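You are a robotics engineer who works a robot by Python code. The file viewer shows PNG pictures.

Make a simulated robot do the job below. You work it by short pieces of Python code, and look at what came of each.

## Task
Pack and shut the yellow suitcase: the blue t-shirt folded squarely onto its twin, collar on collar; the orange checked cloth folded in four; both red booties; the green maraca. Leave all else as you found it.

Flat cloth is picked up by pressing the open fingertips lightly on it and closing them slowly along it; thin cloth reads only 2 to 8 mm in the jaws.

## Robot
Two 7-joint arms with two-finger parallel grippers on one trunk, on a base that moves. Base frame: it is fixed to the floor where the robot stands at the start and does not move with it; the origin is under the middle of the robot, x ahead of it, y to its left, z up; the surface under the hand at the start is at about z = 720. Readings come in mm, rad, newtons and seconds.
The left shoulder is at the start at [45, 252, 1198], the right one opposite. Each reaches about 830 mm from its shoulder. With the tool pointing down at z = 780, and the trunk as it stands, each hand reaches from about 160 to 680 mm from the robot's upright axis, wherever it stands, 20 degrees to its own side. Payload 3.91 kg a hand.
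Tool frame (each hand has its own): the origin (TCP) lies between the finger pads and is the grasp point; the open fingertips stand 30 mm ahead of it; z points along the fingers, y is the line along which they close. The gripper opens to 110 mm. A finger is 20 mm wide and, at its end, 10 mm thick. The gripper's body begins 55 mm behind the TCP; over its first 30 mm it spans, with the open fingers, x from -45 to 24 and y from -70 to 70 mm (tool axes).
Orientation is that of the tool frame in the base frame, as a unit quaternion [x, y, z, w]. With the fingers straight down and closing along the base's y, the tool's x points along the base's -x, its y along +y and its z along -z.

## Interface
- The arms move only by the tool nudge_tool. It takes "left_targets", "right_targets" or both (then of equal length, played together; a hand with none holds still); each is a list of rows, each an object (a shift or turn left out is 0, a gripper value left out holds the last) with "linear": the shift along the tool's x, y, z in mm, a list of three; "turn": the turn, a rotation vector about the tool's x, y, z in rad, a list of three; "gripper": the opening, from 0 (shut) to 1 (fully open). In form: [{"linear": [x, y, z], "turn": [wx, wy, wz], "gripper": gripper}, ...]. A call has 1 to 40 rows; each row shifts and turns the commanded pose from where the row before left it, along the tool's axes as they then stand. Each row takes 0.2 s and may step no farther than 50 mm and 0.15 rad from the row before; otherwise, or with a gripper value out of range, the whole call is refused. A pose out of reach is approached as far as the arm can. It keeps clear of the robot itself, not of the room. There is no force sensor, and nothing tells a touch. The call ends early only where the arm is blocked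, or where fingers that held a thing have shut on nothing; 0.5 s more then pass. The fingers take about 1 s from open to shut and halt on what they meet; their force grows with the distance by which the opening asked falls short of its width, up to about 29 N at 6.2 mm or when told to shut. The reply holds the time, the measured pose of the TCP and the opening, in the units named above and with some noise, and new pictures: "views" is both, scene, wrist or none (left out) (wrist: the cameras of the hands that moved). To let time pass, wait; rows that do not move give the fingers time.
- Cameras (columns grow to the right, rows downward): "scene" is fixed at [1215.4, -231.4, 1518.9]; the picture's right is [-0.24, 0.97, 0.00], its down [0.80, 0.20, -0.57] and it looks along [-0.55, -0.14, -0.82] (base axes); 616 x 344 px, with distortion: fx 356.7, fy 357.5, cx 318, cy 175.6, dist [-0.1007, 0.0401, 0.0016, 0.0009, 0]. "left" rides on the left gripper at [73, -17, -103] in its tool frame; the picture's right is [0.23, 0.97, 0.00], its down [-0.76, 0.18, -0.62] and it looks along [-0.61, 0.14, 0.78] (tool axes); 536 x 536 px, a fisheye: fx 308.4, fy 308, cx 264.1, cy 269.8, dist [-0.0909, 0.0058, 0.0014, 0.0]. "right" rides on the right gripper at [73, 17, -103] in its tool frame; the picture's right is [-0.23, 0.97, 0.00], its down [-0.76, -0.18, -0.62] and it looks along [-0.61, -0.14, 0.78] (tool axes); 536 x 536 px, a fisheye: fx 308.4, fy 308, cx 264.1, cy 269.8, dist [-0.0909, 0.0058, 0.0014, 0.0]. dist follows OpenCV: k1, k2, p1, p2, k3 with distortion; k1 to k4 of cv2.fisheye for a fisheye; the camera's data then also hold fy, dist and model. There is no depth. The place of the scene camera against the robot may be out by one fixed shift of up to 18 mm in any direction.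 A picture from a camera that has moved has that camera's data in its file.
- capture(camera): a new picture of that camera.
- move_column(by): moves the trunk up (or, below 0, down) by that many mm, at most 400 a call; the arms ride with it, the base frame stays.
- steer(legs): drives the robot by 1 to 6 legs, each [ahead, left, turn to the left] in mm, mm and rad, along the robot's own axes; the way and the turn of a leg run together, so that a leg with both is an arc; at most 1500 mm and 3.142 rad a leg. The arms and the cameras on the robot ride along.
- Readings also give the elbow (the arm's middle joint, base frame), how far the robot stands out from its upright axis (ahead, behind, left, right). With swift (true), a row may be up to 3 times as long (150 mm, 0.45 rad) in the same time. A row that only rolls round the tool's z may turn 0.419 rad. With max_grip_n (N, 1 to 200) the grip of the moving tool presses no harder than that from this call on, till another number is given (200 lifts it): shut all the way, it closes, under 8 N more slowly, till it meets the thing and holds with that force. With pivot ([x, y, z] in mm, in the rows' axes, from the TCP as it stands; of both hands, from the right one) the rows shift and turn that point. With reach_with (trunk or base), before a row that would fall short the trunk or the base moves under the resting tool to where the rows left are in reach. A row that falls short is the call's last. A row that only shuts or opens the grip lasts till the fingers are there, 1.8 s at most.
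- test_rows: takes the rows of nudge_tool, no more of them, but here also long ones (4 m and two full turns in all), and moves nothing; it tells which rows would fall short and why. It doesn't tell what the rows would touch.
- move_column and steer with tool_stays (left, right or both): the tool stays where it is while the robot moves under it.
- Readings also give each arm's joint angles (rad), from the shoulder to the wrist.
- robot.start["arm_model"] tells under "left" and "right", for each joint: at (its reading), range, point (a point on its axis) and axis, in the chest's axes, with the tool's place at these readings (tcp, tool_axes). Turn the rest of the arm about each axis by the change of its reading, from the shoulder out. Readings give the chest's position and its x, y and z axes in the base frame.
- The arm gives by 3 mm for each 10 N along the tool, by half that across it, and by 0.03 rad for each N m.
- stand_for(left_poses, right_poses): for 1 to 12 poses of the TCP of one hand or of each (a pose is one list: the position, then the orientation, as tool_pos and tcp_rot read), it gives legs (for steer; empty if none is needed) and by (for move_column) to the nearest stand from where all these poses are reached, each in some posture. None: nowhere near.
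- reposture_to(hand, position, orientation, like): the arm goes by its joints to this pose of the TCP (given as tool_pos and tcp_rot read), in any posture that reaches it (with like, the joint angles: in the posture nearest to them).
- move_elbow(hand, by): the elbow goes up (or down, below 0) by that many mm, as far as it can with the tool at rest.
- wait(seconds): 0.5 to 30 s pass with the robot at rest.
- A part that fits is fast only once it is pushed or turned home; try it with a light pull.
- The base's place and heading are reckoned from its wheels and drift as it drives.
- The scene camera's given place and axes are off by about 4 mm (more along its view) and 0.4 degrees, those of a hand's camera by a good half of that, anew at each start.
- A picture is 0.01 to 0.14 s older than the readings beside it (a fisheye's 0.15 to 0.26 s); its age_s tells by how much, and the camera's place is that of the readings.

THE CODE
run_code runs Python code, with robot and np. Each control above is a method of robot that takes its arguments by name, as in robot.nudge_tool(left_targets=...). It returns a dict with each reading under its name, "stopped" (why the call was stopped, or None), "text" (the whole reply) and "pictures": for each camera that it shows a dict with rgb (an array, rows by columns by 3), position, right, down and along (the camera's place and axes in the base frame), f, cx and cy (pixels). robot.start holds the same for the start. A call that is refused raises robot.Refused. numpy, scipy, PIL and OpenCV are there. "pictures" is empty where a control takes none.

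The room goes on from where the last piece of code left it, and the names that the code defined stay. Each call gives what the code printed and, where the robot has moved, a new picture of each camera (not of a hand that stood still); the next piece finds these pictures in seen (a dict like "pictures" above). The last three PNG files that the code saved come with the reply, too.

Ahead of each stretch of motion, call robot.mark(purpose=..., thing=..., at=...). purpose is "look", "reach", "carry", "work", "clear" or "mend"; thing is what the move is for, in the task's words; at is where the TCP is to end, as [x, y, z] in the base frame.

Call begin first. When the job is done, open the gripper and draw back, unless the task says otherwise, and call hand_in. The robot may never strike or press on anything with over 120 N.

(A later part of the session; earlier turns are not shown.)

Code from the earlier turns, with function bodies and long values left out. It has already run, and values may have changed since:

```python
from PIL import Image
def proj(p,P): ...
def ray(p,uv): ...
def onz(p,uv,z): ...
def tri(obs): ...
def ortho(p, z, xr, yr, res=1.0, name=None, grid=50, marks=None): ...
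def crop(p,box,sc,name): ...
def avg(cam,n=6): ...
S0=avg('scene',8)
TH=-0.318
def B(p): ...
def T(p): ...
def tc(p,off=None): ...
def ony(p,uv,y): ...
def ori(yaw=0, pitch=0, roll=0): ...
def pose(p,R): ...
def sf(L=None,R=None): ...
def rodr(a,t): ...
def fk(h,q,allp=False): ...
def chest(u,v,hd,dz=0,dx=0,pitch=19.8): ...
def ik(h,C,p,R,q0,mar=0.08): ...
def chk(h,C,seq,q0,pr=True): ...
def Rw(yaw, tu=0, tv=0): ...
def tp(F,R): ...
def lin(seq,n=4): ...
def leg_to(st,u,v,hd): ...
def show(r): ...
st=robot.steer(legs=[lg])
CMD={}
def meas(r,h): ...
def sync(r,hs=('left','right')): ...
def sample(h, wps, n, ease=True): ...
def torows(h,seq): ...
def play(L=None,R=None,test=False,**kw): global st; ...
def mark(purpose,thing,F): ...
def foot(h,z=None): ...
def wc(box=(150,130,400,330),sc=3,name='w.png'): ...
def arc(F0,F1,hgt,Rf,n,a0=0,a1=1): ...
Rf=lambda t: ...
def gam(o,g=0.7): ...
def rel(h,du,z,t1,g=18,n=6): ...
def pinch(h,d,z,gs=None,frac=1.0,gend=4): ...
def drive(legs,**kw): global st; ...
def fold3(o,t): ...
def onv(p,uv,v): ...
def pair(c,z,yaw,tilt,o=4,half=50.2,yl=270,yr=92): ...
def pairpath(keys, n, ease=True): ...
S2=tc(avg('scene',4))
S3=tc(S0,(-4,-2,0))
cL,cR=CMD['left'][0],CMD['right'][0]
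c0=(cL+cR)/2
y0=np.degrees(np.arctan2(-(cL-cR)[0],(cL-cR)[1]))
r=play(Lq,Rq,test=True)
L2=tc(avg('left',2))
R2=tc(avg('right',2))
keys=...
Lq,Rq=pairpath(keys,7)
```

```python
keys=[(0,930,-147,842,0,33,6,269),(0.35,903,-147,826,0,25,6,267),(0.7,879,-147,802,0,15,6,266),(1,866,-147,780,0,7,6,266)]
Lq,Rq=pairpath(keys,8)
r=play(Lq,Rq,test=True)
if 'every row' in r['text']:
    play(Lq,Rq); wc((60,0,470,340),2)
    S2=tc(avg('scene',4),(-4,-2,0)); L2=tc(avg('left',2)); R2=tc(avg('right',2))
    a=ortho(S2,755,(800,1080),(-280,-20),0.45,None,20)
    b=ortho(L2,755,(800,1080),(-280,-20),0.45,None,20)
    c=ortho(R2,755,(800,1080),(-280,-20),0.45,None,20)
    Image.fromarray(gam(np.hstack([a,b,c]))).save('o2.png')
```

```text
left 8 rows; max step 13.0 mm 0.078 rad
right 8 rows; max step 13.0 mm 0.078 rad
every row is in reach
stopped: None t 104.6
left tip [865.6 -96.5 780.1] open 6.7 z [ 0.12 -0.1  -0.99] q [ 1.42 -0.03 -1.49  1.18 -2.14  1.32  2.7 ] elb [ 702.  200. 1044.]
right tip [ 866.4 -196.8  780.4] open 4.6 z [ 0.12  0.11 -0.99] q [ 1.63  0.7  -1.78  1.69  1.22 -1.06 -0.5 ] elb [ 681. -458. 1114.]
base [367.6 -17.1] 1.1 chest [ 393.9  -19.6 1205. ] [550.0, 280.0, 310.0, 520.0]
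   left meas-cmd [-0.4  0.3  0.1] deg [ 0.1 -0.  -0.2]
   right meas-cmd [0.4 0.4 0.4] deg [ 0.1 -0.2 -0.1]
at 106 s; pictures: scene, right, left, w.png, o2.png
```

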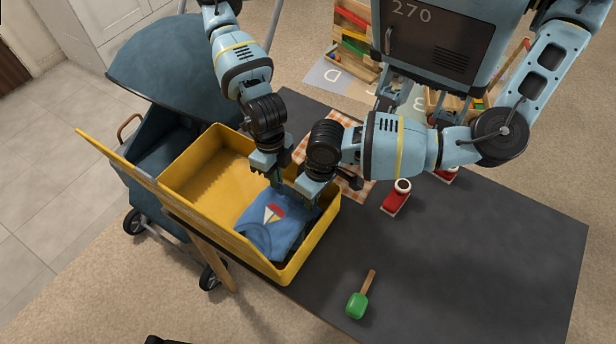

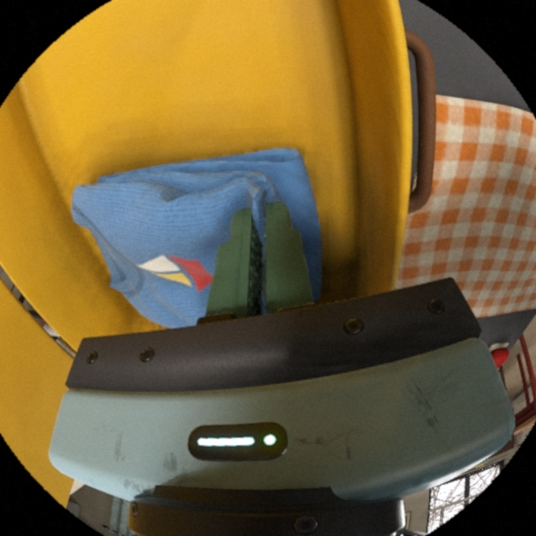

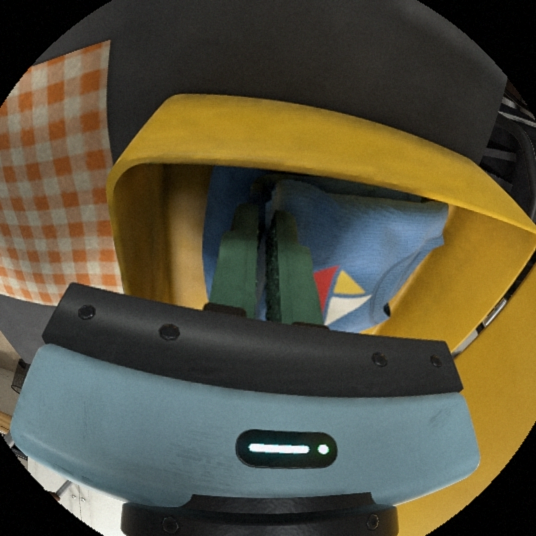

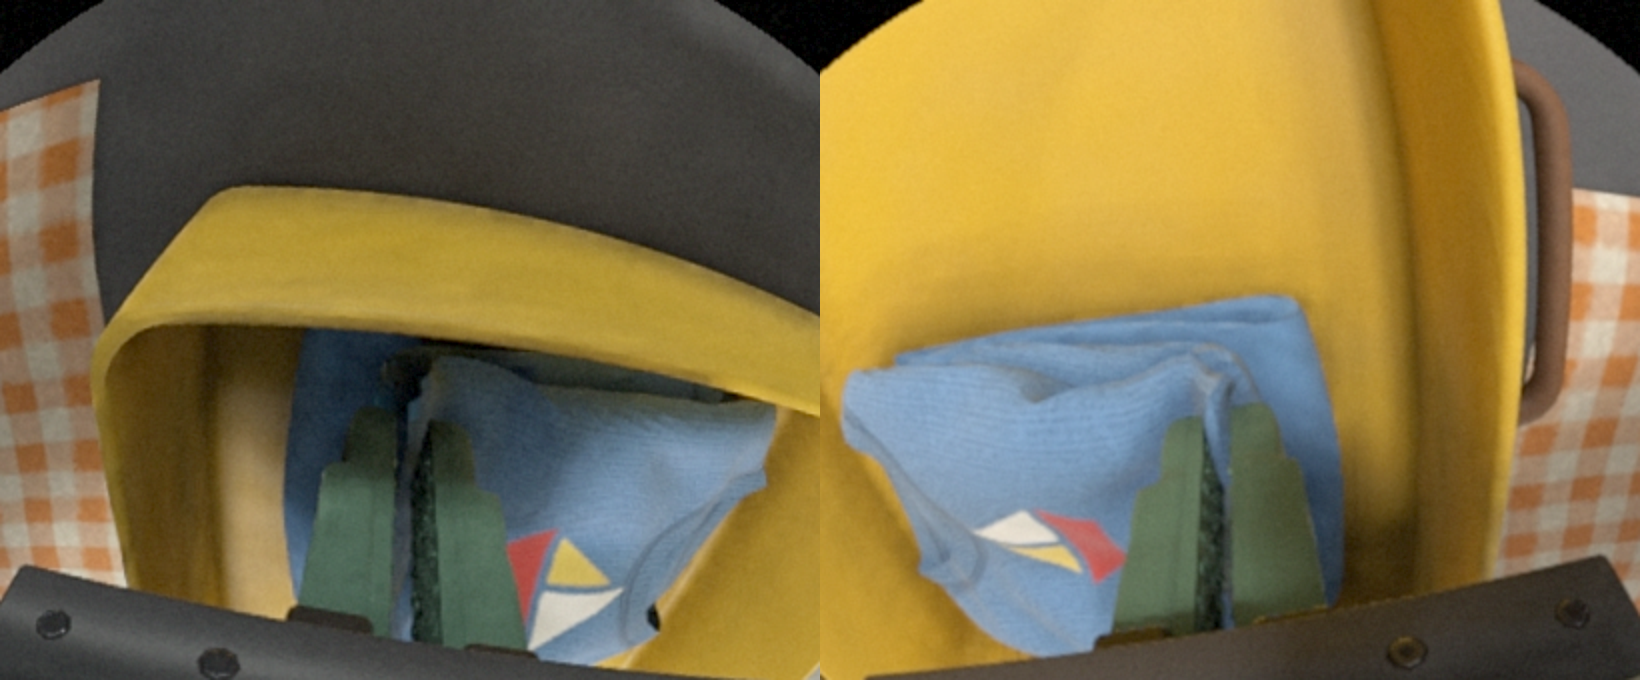

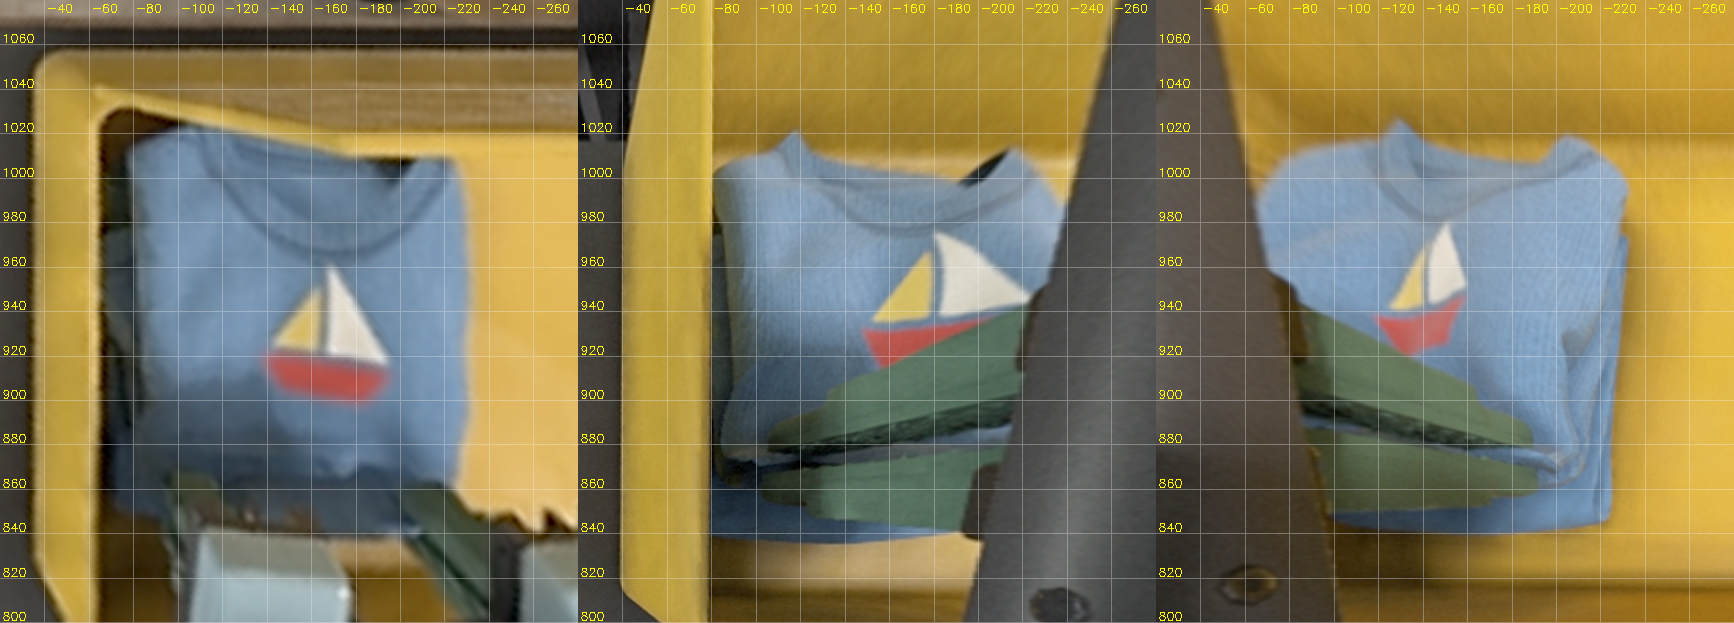

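```python
keys=[(0,866,-147,780,0,7,6,266),(0.55,858,-144,768,2,3,6,266),(1,855,-143,757,3,1,6,266)]
Lq,Rq=pairpath(keys,5)
play(Lq,Rq)
S2=tc(avg('scene',4),(-4,-2,0)); L2=tc(avg('left',2)); R2=tc(avg('right',2))
a=ortho(S2,760,(800,1080),(-280,-20),0.45,None,20)
b=ortho(L2,760,(800,1080),(-280,-20),0.45,None,20)
c=ortho(R2,760,(800,1080),(-280,-20),0.45,None,20)
Image.fromarray(gam(np.hstack([a,b,c]))).save('o2.png');wc((60,0,470,340),2)
```

```text
stopped: None t 110.7
left tip [851.8 -93.  758.6] open 6.7 z [ 0.02 -0.1  -0.99] q [ 1.38 -0.05 -1.47  1.09 -2.08  1.33  2.68] elb [ 695.  193. 1033.]
right tip [ 857.7 -192.9  757.9] open 4.6 z [ 0.02  0.11 -0.99] q [ 1.59  0.65 -1.78  1.58  1.34 -1.08 -0.64] elb [ 687. -443. 1102.]
base [367.6 -17.1] 1.1 chest [ 393.2  -19.7 1205.1] [540.0, 280.0, 310.0, 500.0]
   left meas-cmd [-0.6 -0.2  1.6] deg [-0.1 -0.1 -0.3]
   right meas-cmd [0.  0.2 0.9] deg [ 0.1 -0.2 -0. ]
at 111 s; pictures: scene, right, left, o2.png, w.png
```

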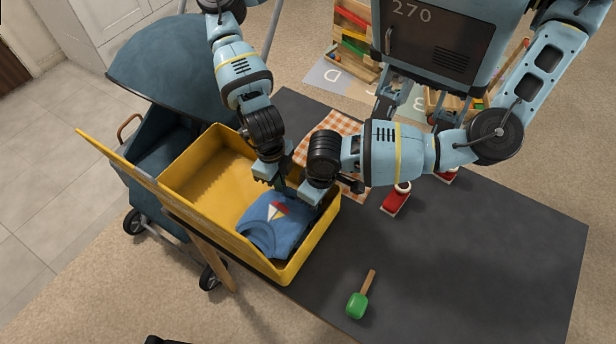

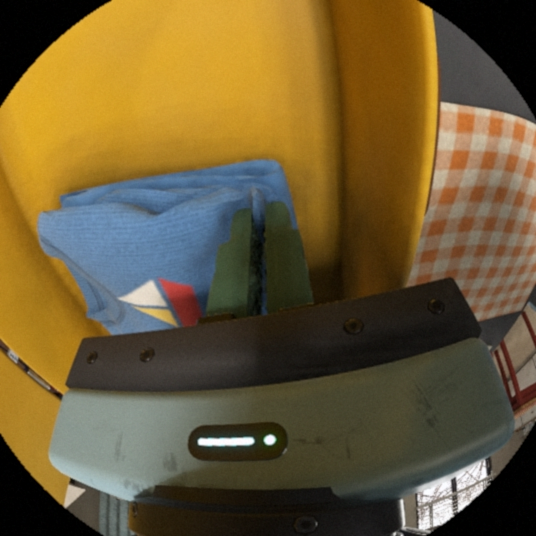

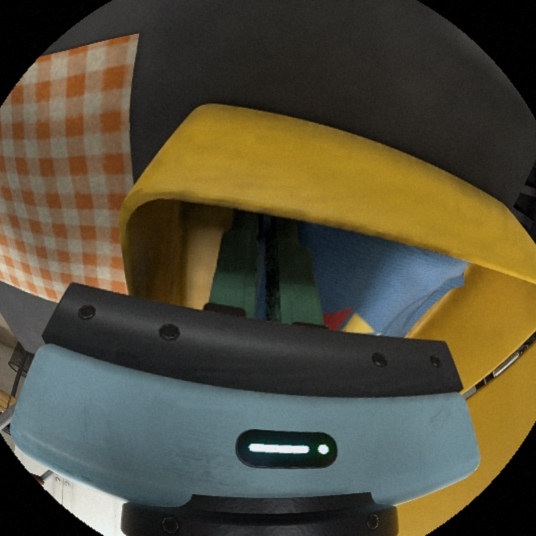

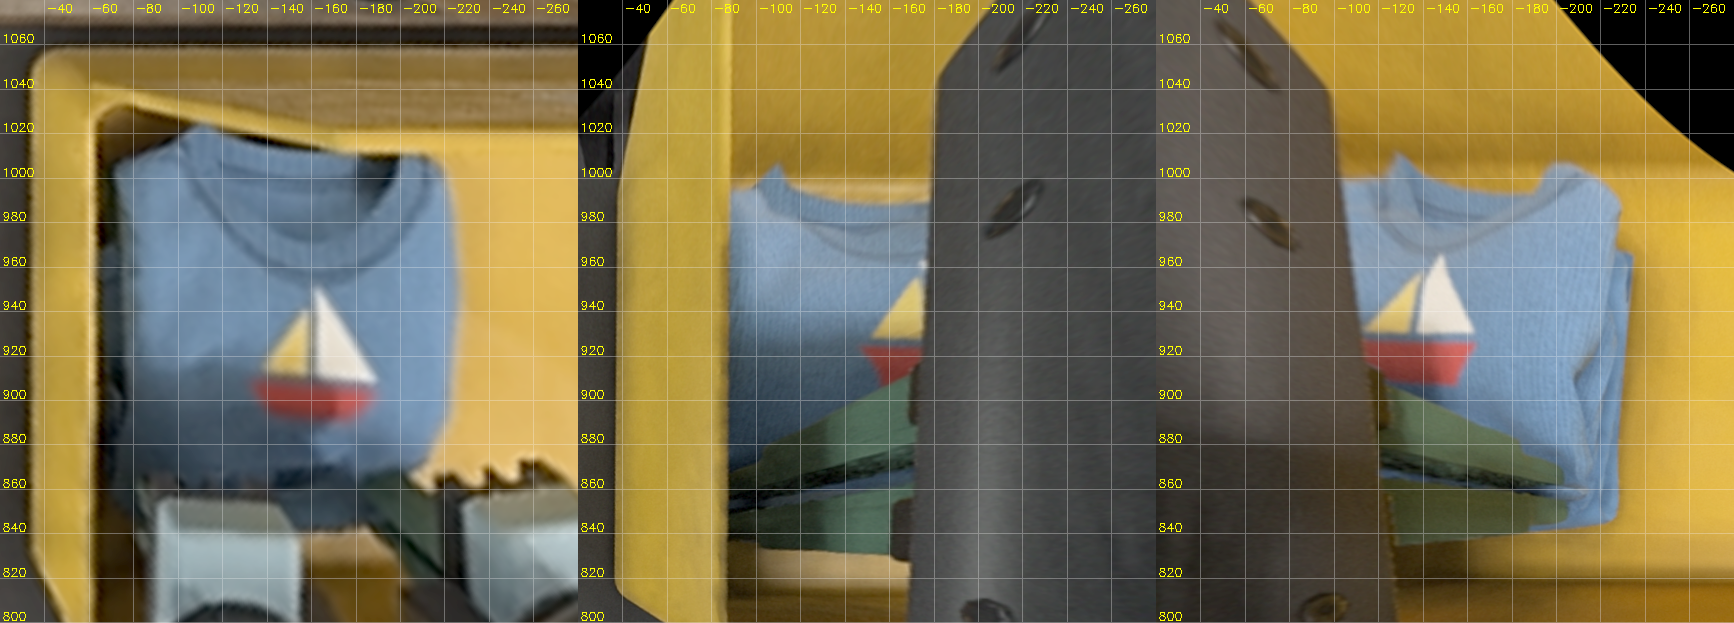

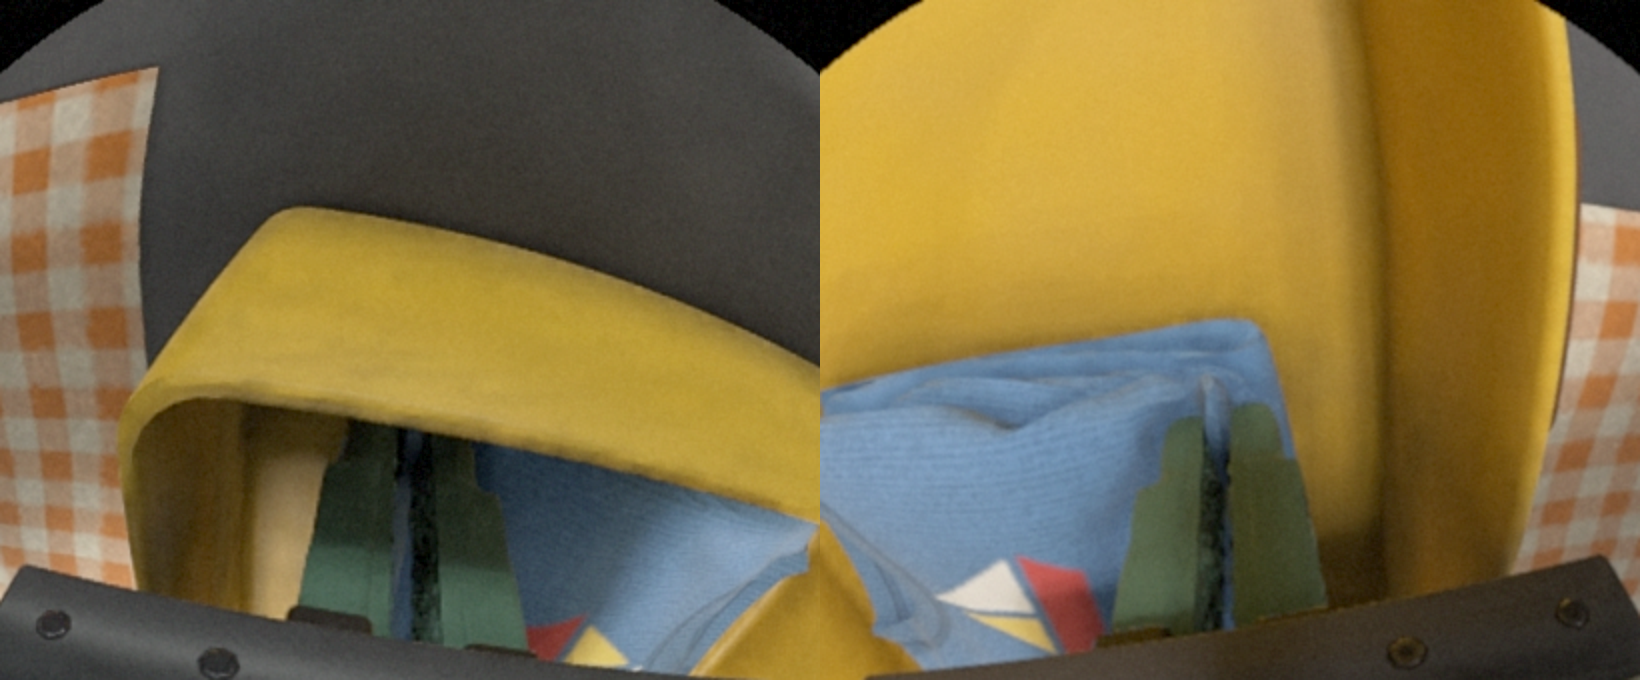

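```python
mark('clear','blue t-shirt',(800,-60,880))
keys=[(0,856,-143,759,3,1,6,266),(0.35,854,-143,785,3,1,6,266),(1,835,-143,865,1,0,6,262)]
L_,R_=pairpath(keys,7)
a,b=pair((856,-143),759,3,1,6,yl=266)
Lq=[(a[0],a[1],18),(a[0],a[1],None)]+L_; Rq=[(b[0],b[1],18),(b[0],b[1],None)]+R_
play(Lq,Rq)
S2=tc(avg('scene',4),(-4,-2,0)); L2=tc(avg('left',2)); R2=tc(avg('right',2))
a=ortho(S2,762,(800,1080),(-280,-20),0.45,None,20)
b=ortho(L2,762,(800,1080),(-280,-20),0.45,None,20)
c=ortho(R2,762,(800,1080),(-280,-20),0.45,None,20)
Image.fromarray(gam(np.hstack([a,b,c]))).save('o2.png');wc((20,40,430,340),2)
```

```text
stopped: None t 113.1
left tip [833.7 -92.6 865.2] open 17.7 z [ 0.   -0.1  -0.99] q [ 1.54  0.02 -1.41  1.37 -1.95  1.53  2.73] elb [ 719.  217. 1078.]
right tip [ 835.2 -193.2  865.2] open 17.7 z [ 0.    0.1  -0.99] q [ 1.77  0.76 -1.72  1.84  1.44 -1.26 -0.51] elb [ 680. -473. 1154.]
base [367.6 -17.1] 1.1 chest [ 393.9  -19.7 1204.3] [530.0, 280.0, 310.0, 530.0]
   left meas-cmd [-0.4  0.2  0.2] deg [-0.  -0.2 -0.1]
   right meas-cmd [-0.6  0.   0.2] deg [-0.2 -0.2  0.2]
at 113 s; pictures: scene, right, left, o2.png, w.png
```

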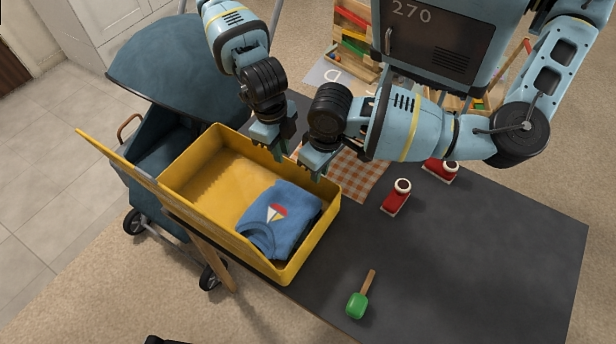

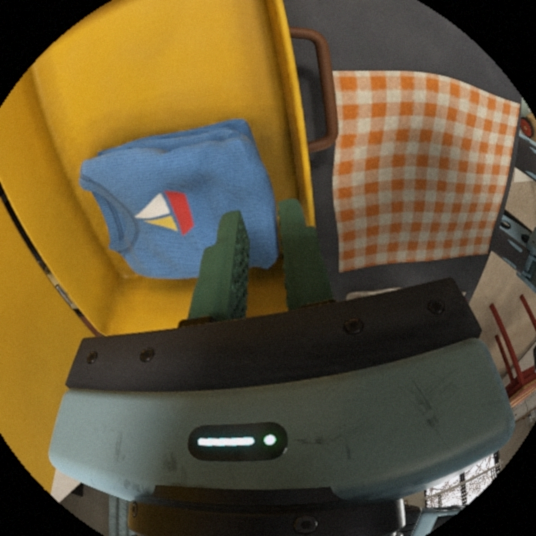

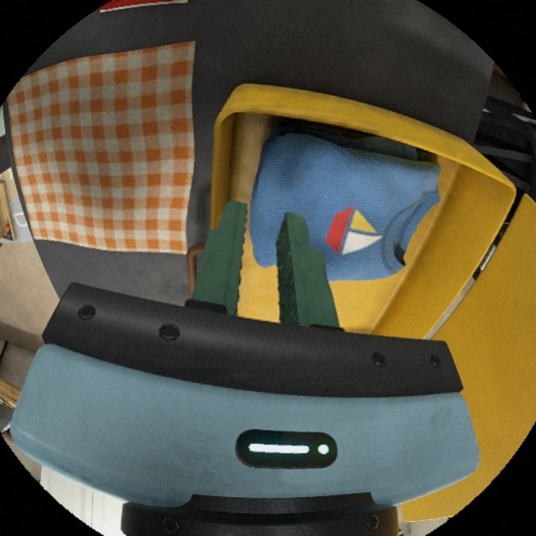

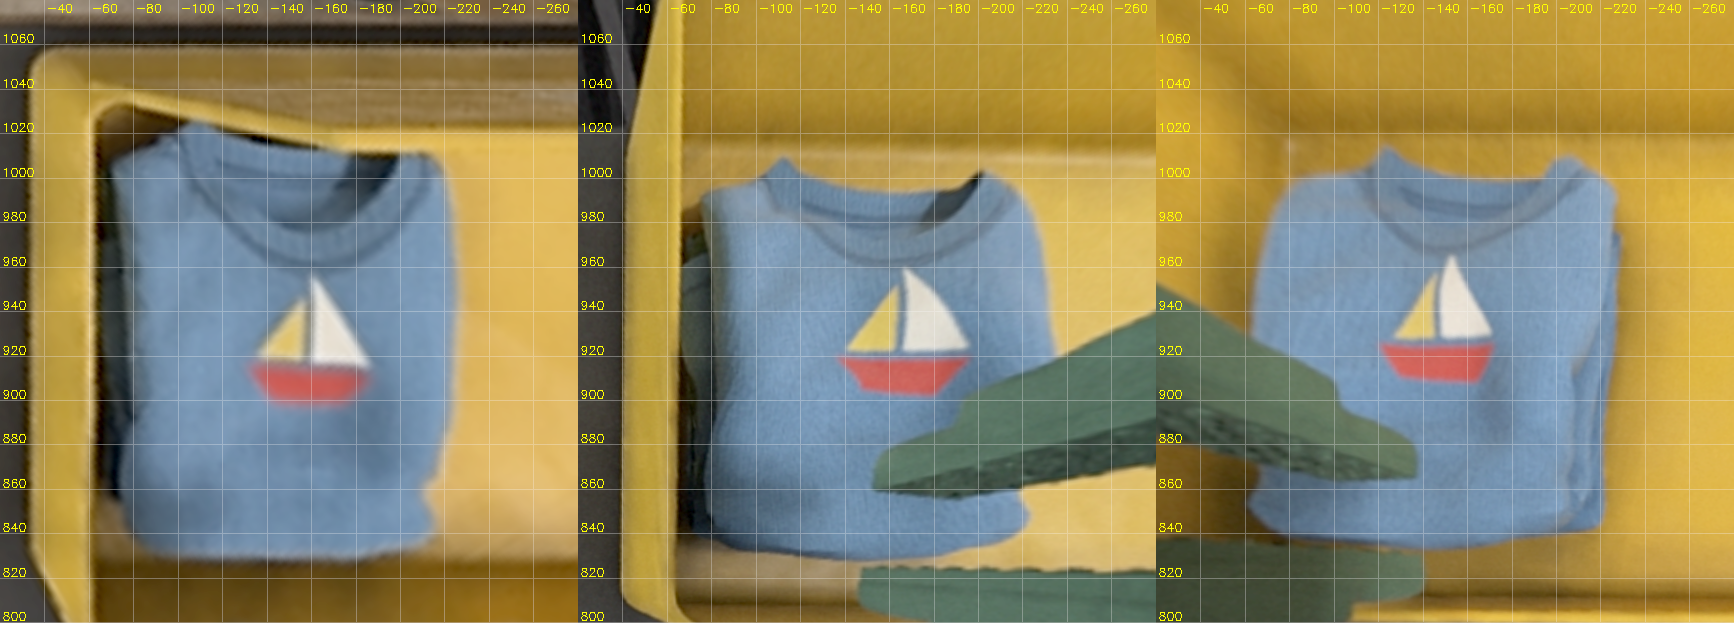

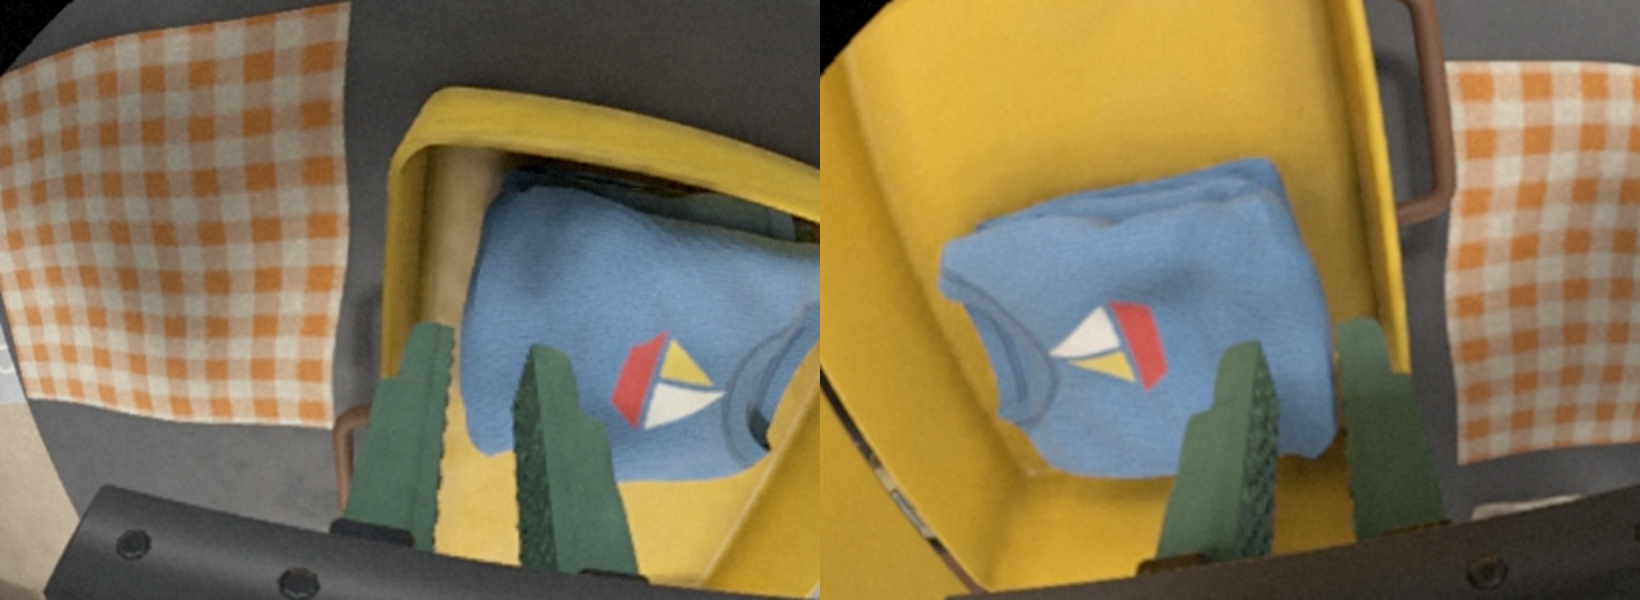

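```python
a=ortho(L2,723,(490,830),(-300,120),0.5,None,20)
b=ortho(R2,723,(490,830),(-340,80),0.5,None,20)
Image.fromarray(gam(np.hstack([a,b]))).save('o2.png')
print('handle',tri([(L2,(192,247)),(R2,(330,143))]))
qL=np.array([1.5,0.1,-1.5,1.4,-1.95,1.5,0]);qR=np.array([1.3,0.6,-1.5,1.9,1,-1.5,0.5])
def ev(C,h,seq,q7):
    q=(qL if h=='left' else qR).copy(); q[6]=q7; w=0; mv=0
    for F,R in seq:
        p,_=tp(F,R); q,e,a=ik(h,C,p,R,q,mar=0.1); w=max(w,e+3*a); mv=min(mv,(C[0]+C[1]@fk(h,q,True)[2][3])[1])
    return round(float(w)),round(float(mv))
V={'a':([((535,-12,722),Rw(90)),((635,-12,820),Rw(90,-10)),((728,-15,735),Rw(90,0))],0,[((535,-228,722),Rw(90)),((635,-228,820),Rw(90,-10)),((728,-230,735),Rw(90))],0),
 'b':([((733,-15,722),Rw(90)),((635,-12,820),Rw(90,15)),((555,-12,735),Rw(90,30))],0,[((733,-232,722),Rw(90)),((635,-228,820),Rw(90,15)),((555,-230,735),Rw(90,30))],0),
 'cRL':([((745,-228,722),Rw(0)),((745,-120,820),Rw(0,8,-15)),((748,-35,735),Rw(0,8,-30))],-1.7,[((532,-222,722),Rw(0)),((533,-120,820),Rw(0,0,-15)),((535,-30,735),Rw(0,0,-30))],1.3),
 'cLR':([((748,-22,722),Rw(0)),((745,-120,820),Rw(0,8,15)),((745,-212,735),Rw(0,10,30))],-1.7,[((535,-15,722),Rw(0)),((533,-120,820),Rw(0,0,15)),((532,-206,735),Rw(0,0,30))],1.3)}
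for k,(l,ql,r,qr) in V.items():
    for (u,v,hd) in((290,-20,0),(290,-70,0),(250,-20,0),(250,-70,0),(250,-120,0),(210,-60,0)):
        C=chest(u,v,hd); print(k,(u,v,hd),ev(C,'left',l,ql),ev(C,'right',r,qr))
```

```text
handle (array([ 779.6, -193. ,  772.9]), [array([ 3.1, -0.1]), array([3.9, 0.1])])
a (290, -20, 0) (0, 0) (0, -519)
a (290, -70, 0) (0, 0) (0, -529)
a (250, -20, 0) (0, 0) (0, -512)
a (250, -70, 0) (0, 0) (0, -524)
a (250, -120, 0) (0, 0) (0, -530)
a (210, -60, 0) (0, 0) (0, -514)
b (290, -20, 0) (0, 0) (0, -527)
b (290, -70, 0) (0, 0) (0, -534)
b (250, -20, 0) (0, 0) (0, -524)
b (250, -70, 0) (0, 0) (0, -532)
b (250, -120, 0) (3, 0) (0, -534)
b (210, -60, 0) (0, 0) (0, -528)
cRL (290, -20, 0) (67, 0) (0, -515)
cRL (290, -70, 0) (25, 0) (0, -525)
cRL (250, -20, 0) (85, 0) (0, -508)
cRL (250, -70, 0) (44, 0) (0, -520)
cRL (250, -120, 0) (6, 0) (22, -526)
cRL (210, -60, 0) (74, 0) (0, -510)
cLR (290, -20, 0) (141, 0) (8, -565)
cLR (290, -70, 0) (97, 0) (0, -591)
cLR (250, -20, 0) (153, 0) (0, -558)
cLR (250, -70, 0) (110, 0) (0, -583)
cLR (250, -120, 0) (68, 0) (0, -600)
cLR (210, -60, 0) (134, 0) (0, -568)
at 113 s; pictures: o2.png
```

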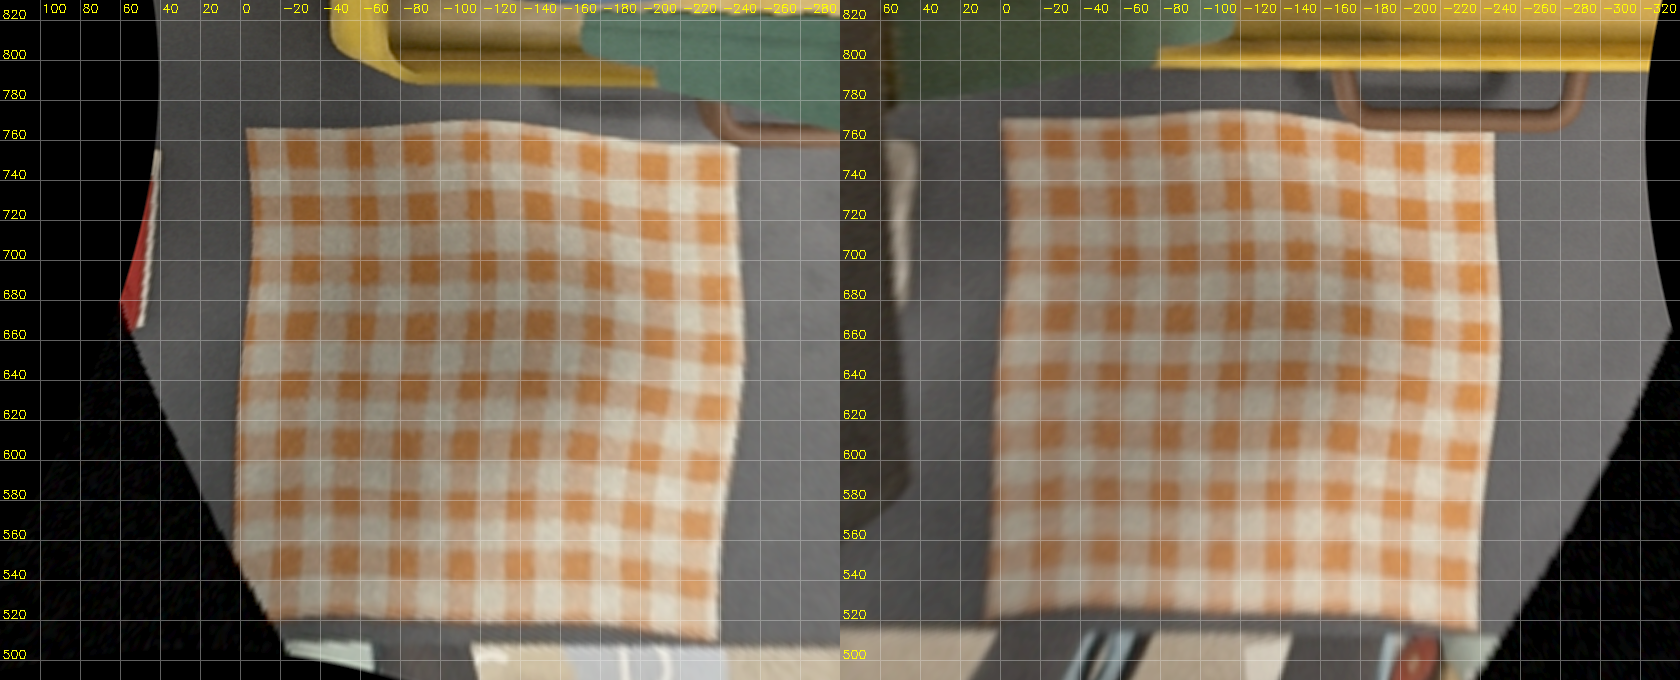

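```python
mark('reach','orange checked cloth',(533,-10,722))
drive([leg_to(st,297,-100,0)])
sync(st)
Lq=sample('left',[(0.2,(740,-105,868),Rw(235,0,-3),20),(0.55,(640,-25,835),Rw(165),24),(0.88,(540,-10,770),Rw(96),25),(1,(535,-10,742),Rw(90),25)],26)
Rq=sample('right',[(0.2,(745,-270,868),Rw(91,0,4),20),(0.55,(640,-240,835),Rw(90),24),(0.88,(536,-224,770),Rw(90),25),(1,(532,-223,742),Rw(90),25)],26)
r=play(Lq,Rq,test=True)
x,y,hh=st['robot x, y, heading'];b=T([x,y,0]);C=chest(b[0],b[1],np.degrees(hh-TH))
chk('right',C,[tp(a,b) for a,b,_ in Rq[::4]+Rq[-1:]],np.array(st['right_joint angles']))
```

```text
stopped: None t 114.8
left tip [ 762.  -182.7  865.7] open 17.7 z [ 0.   -0.1  -0.99] q [ 1.54  0.03 -1.41  1.37 -1.95  1.53  2.73] elb [ 653.  130. 1077.]
right tip [ 762.2 -283.7  865.4] open 17.7 z [ 0.    0.1  -0.99] q [ 1.77  0.76 -1.72  1.84  1.44 -1.26 -0.51] elb [ 602. -561. 1154.]
base [ 298.9 -101.5] -0.1 chest [ 323.2 -102.8 1204.3] [520.0, 280.0, 310.0, 530.0]
   left meas-cmd [-1.8  4.3  0.7]
   right meas-cmd [-1.2  3.7  0.4]
left 26 rows; max step 20.2 mm 0.178 rad
right 26 rows; max step 21.0 mm 0.010 rad
every row is in reach
r [ 761.7 -285.4  896. ] err 0.0 0.0 [ 1.77  0.75 -1.72  1.83  1.44 -1.27 -0.51] elbow [ 601. -558. 1155.]
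r [ 752.3 -276.8  897.8] err 0.0 0.0 [ 1.78  0.73 -1.73  1.86  1.43 -1.29 -0.45] elbow [ 604. -554. 1156.]
r [ 722.  -262.3  893.5] err 0.0 0.0 [ 1.77  0.71 -1.75  1.96  1.38 -1.31 -0.31] elbow [ 607. -549. 1154.]
r [ 656.3 -243.8  871.5] err 0.0 0.0 [ 1.71  0.68 -1.8   2.14  1.24 -1.35 -0.07] elbow [ 609. -542. 1136.]
r [ 586.1 -231.2  840.7] err 0.0 0.0 [ 1.6   0.64 -1.87  2.28  1.05 -1.38  0.16] elbow [ 607. -531. 1102.]
r [ 537.7 -224.3  804.5] err 0.0 0.0 [ 1.48  0.6  -1.95  2.32  0.87 -1.4   0.28] elbow [ 599. -518. 1066.]
r [ 532.2 -223.   777.1] err 0.0 0.0 [ 1.43  0.58 -1.98  2.26  0.81 -1.36  0.28] elbow [ 594. -514. 1051.]
r [ 532. -223.  772.] err 0.0 0.0 [ 1.42  0.58 -1.99  2.25  0.8  -1.35  0.28] elbow [ 593. -513. 1048.]
at 115 s; pictures: scene, right, left
```

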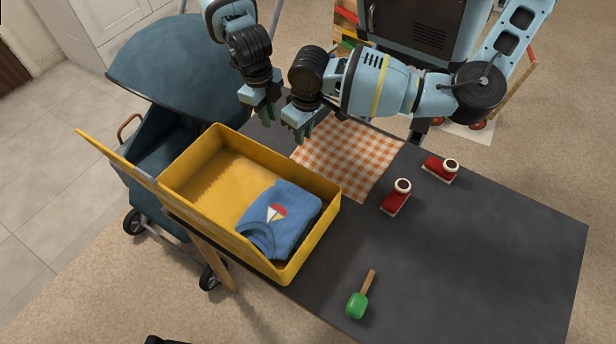

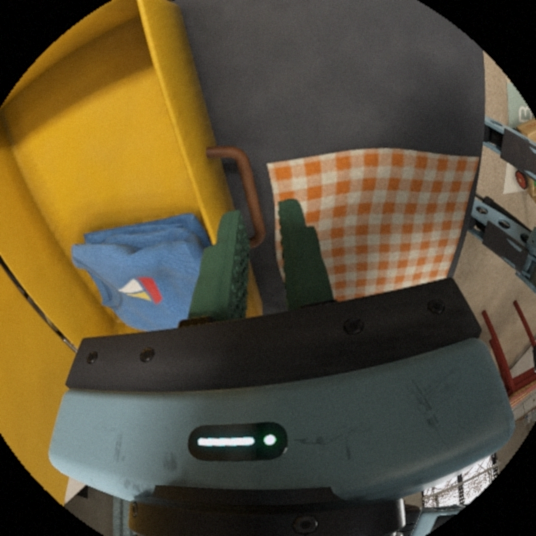

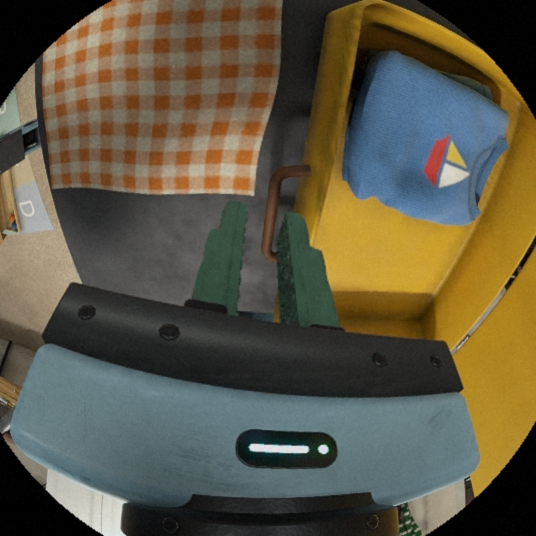

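```python
Lq=sample('left',[(0.18,(742,-105,868),Rw(234,0,-3),20),(0.53,(640,-25,835),Rw(168),24),(0.9,(540,-10,765),Rw(98),25),(1,(535,-10,742),Rw(90),25)],24,ease=False)
Rq=sample('right',[(0.18,(748,-272,868),Rw(91,0,4),20),(0.53,(640,-240,835),Rw(90),24),(0.9,(536,-224,765),Rw(90),25),(1,(532,-223,742),Rw(90),25)],24,ease=False)
play(Lq,Rq)
L2=tc(avg('left',2)); R2=tc(avg('right',2))
a=ortho(L2,723,(490,790),(-130,50),0.3,None,20,foot('left'))
b=ortho(R2,723,(490,790),(-290,-110),0.3,None,20,foot('right'))
Image.fromarray(gam(np.hstack([a,b]))).save('o2.png')
```

```text
stopped: None t 120.1
left tip [535.3 -10.6 741.9] open 23.8 z [ 0.  0. -1.] q [ 1.54  0.42 -2.1   2.2  -2.28  1.28  0.41] elb [ 628.  264. 1068.]
right tip [ 532.  -223.1  741.6] open 23.8 z [-0. -0. -1.] q [ 1.43  0.57 -2.    2.25  0.8  -1.35  0.3 ] elb [ 599. -510. 1049.]
base [ 298.8 -101.7] -0.1 chest [ 323.5 -102.3 1204.5] [410.0, 280.0, 440.0, 480.0]
   left meas-cmd [ 0.3 -0.6 -0.1] deg [ 0.1 -0.2  0.2]
   right meas-cmd [-0.  -0.1 -0.4] deg [-0.3  0.  -0. ]
at 120 s; pictures: scene, right, left, o2.png
```

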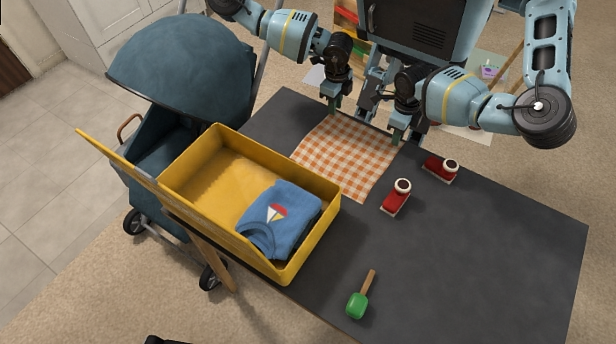

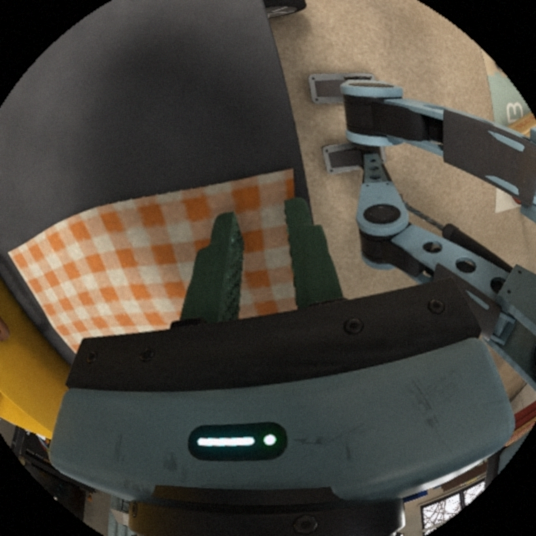

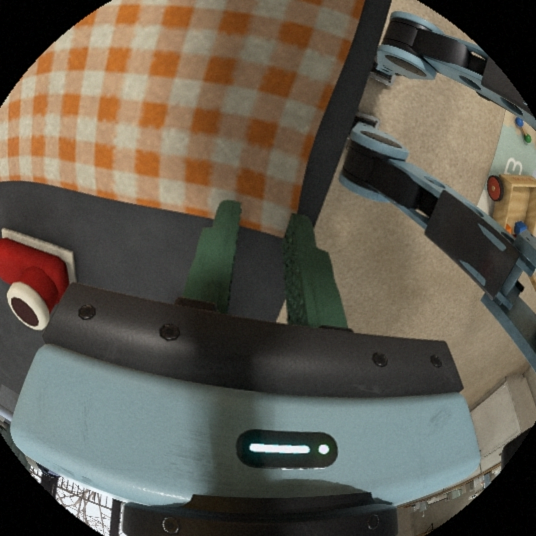

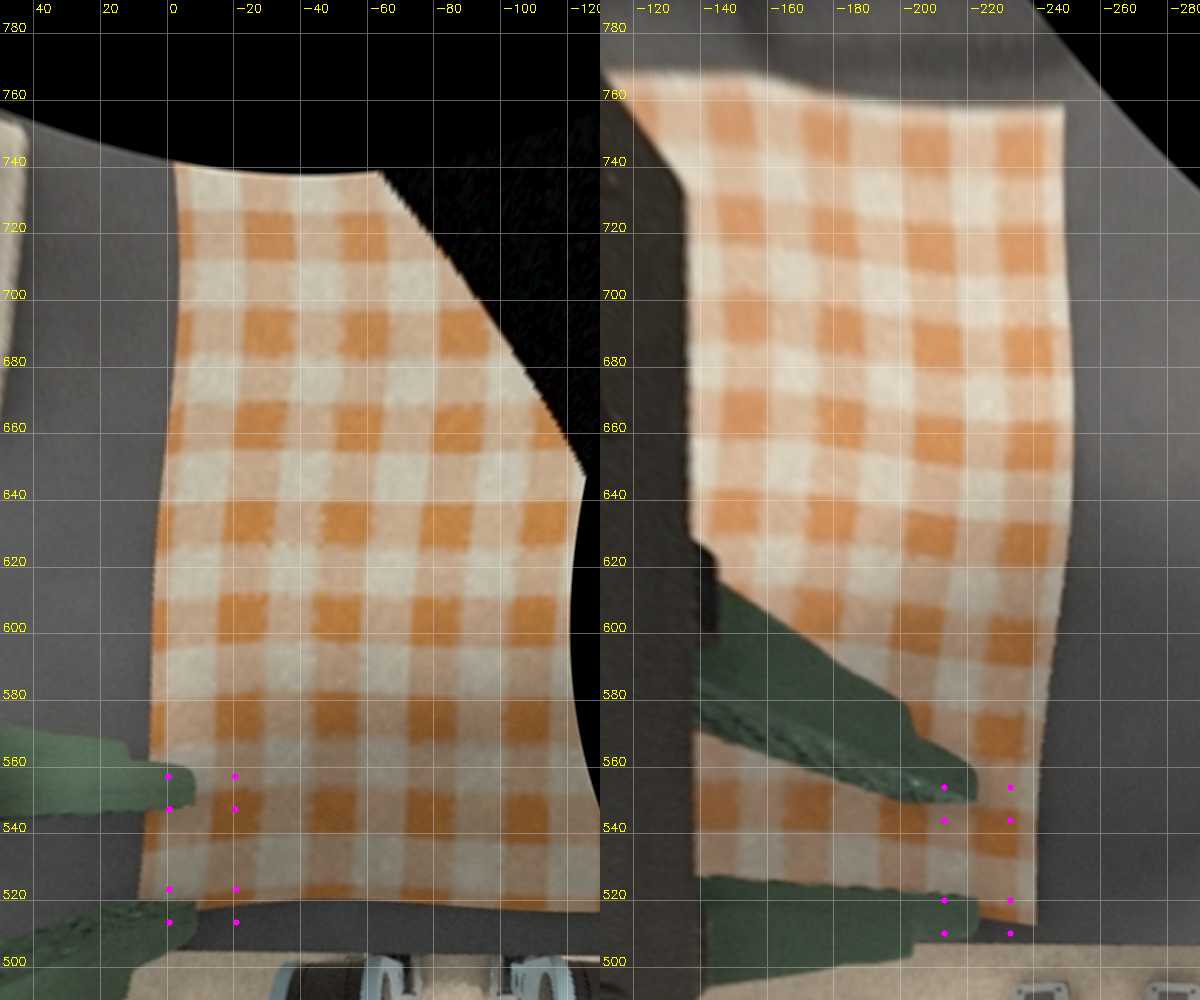

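```python
play(sample('left',[(1,(536,-6,719.8),Rw(90),None)],4),sample('right',[(1,(533,-226,718.6),Rw(90),None)],4))
zl=meas(st,'left')[0][2]-2.7; zr=meas(st,'right')[0][2]-2.7
mark('work','orange checked cloth',(542,-6,722))
gs=[20.5,16.5,13,0]
play(pinch('left',(1,0,0),zl,gs,frac=0.55,gend=3),pinch('right',(1,0,0),zr,gs,frac=0.55,gend=3))
wc((150,100,400,330),3)
```

```text
stopped: None t 121.2
left tip [536.3  -7.  722.2] open 23.5 z [ 0.  0. -1.] q [ 1.52  0.42 -2.13  2.15 -2.32  1.24  0.4 ] elb [ 625.  264. 1062.]
right tip [ 533.4 -225.8  721.3] open 23.8 z [ 0. -0. -1.] q [ 1.4   0.57 -2.02  2.2   0.76 -1.31  0.28] elb [ 593. -511. 1041.]
base [ 298.8 -101.8] -0.1 chest [ 322.7 -102.8 1205. ] [410.0, 280.0, 440.0, 480.0]
   left meas-cmd [ 0.3 -1.   2.4] deg [ 0.  -0.2  0.2]
   right meas-cmd [0.4 0.2 2.7] deg [-0.2 -0.1 -0. ]
stopped: None t 123.1
left tip [540.5  -6.7 722.4] open 0.0 z [-0.   -0.01 -1.  ] q [ 1.53  0.43 -2.12  2.14 -2.3   1.22  0.37] elb [ 625.  266. 1064.]
right tip [ 538.6 -225.3  721.5] open 0.0 z [-0.  0. -1.] q [ 1.41  0.58 -2.01  2.19  0.78 -1.3   0.26] elb [ 594. -512. 1043.]
base [ 298.8 -101.7] -0.1 chest [ 322.7 -102.5 1204.6] [400.0, 280.0, 440.0, 480.0]
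   left meas-cmd [-1.5 -0.7  2.9] deg [-0.4  0.2 -0.1]
   right meas-cmd [-0.5  0.7  2.9] deg [ 0.1  0.2 -0.1]
at 123 s; pictures: scene, right, left, w.png
```

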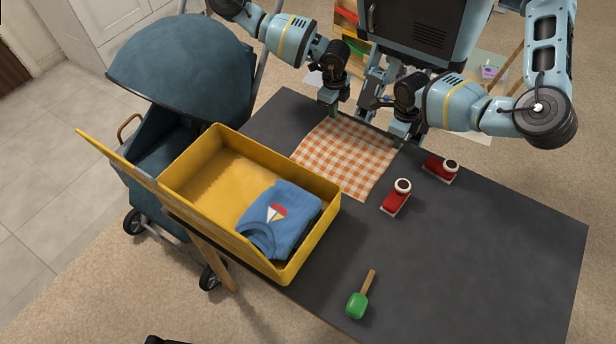

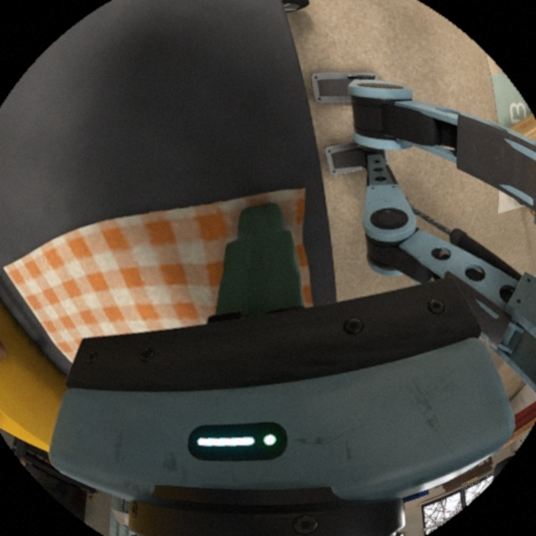

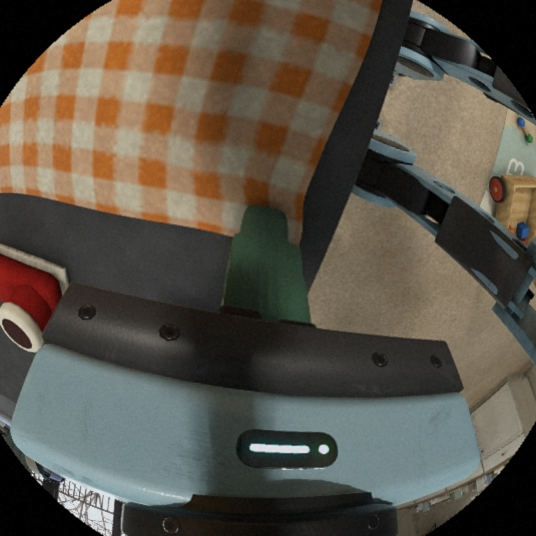

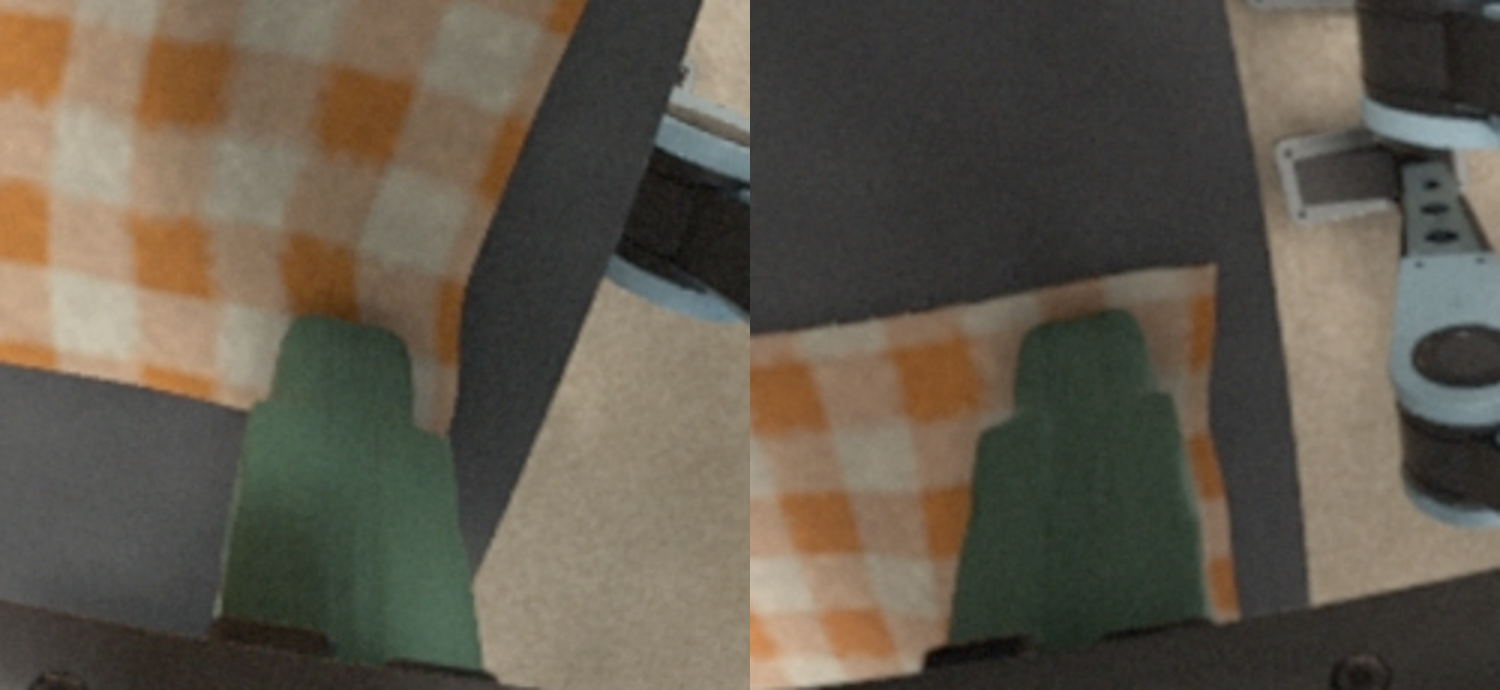

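```python
mark('mend','orange checked cloth',(549,-8,722))
Lq=[((542,-6,726),Rw(90),None),((543,-7,733),Rw(90),None),((547,-8,735),Rw(90),40),((549,-8,735),Rw(90),None)]
Rq=[((539,-226,725),Rw(90),None),((540,-225,732),Rw(90),None),((544,-224,734),Rw(90),40),((546,-224,734),Rw(90),None)]
play(Lq,Rq)
L2=tc(avg('left',2)); R2=tc(avg('right',2))
a=ortho(L2,723,(490,640),(-100,50),0.25,None,20,foot('left'))
b=ortho(R2,723,(490,640),(-290,-140),0.25,None,20,foot('right'))
Image.fromarray(gam(np.hstack([a,b]))).save('o2.png')
```

```text
stopped: None t 124.4
left tip [549.1  -8.2 734.7] open 40.0 z [-0.   -0.01 -1.  ] q [ 1.55  0.43 -2.1   2.16 -2.26  1.24  0.36] elb [ 628.  267. 1072.]
right tip [ 546.7 -223.9  734. ] open 40.0 z [-0.  0. -1.] q [ 1.45  0.57 -2.01  2.2   0.82 -1.31  0.26] elb [ 600. -511. 1053.]
base [ 298.8 -101.7] -0.1 chest [ 323.6 -102.5 1204.7] [410.0, 280.0, 440.0, 480.0]
   left meas-cmd [ 0.1 -0.2 -0.3] deg [-0.3  0.1 -0. ]
   right meas-cmd [0.7 0.1 0. ] deg [ 0.1  0.1 -0.2]
at 124 s; pictures: scene, right, left, o2.png
```

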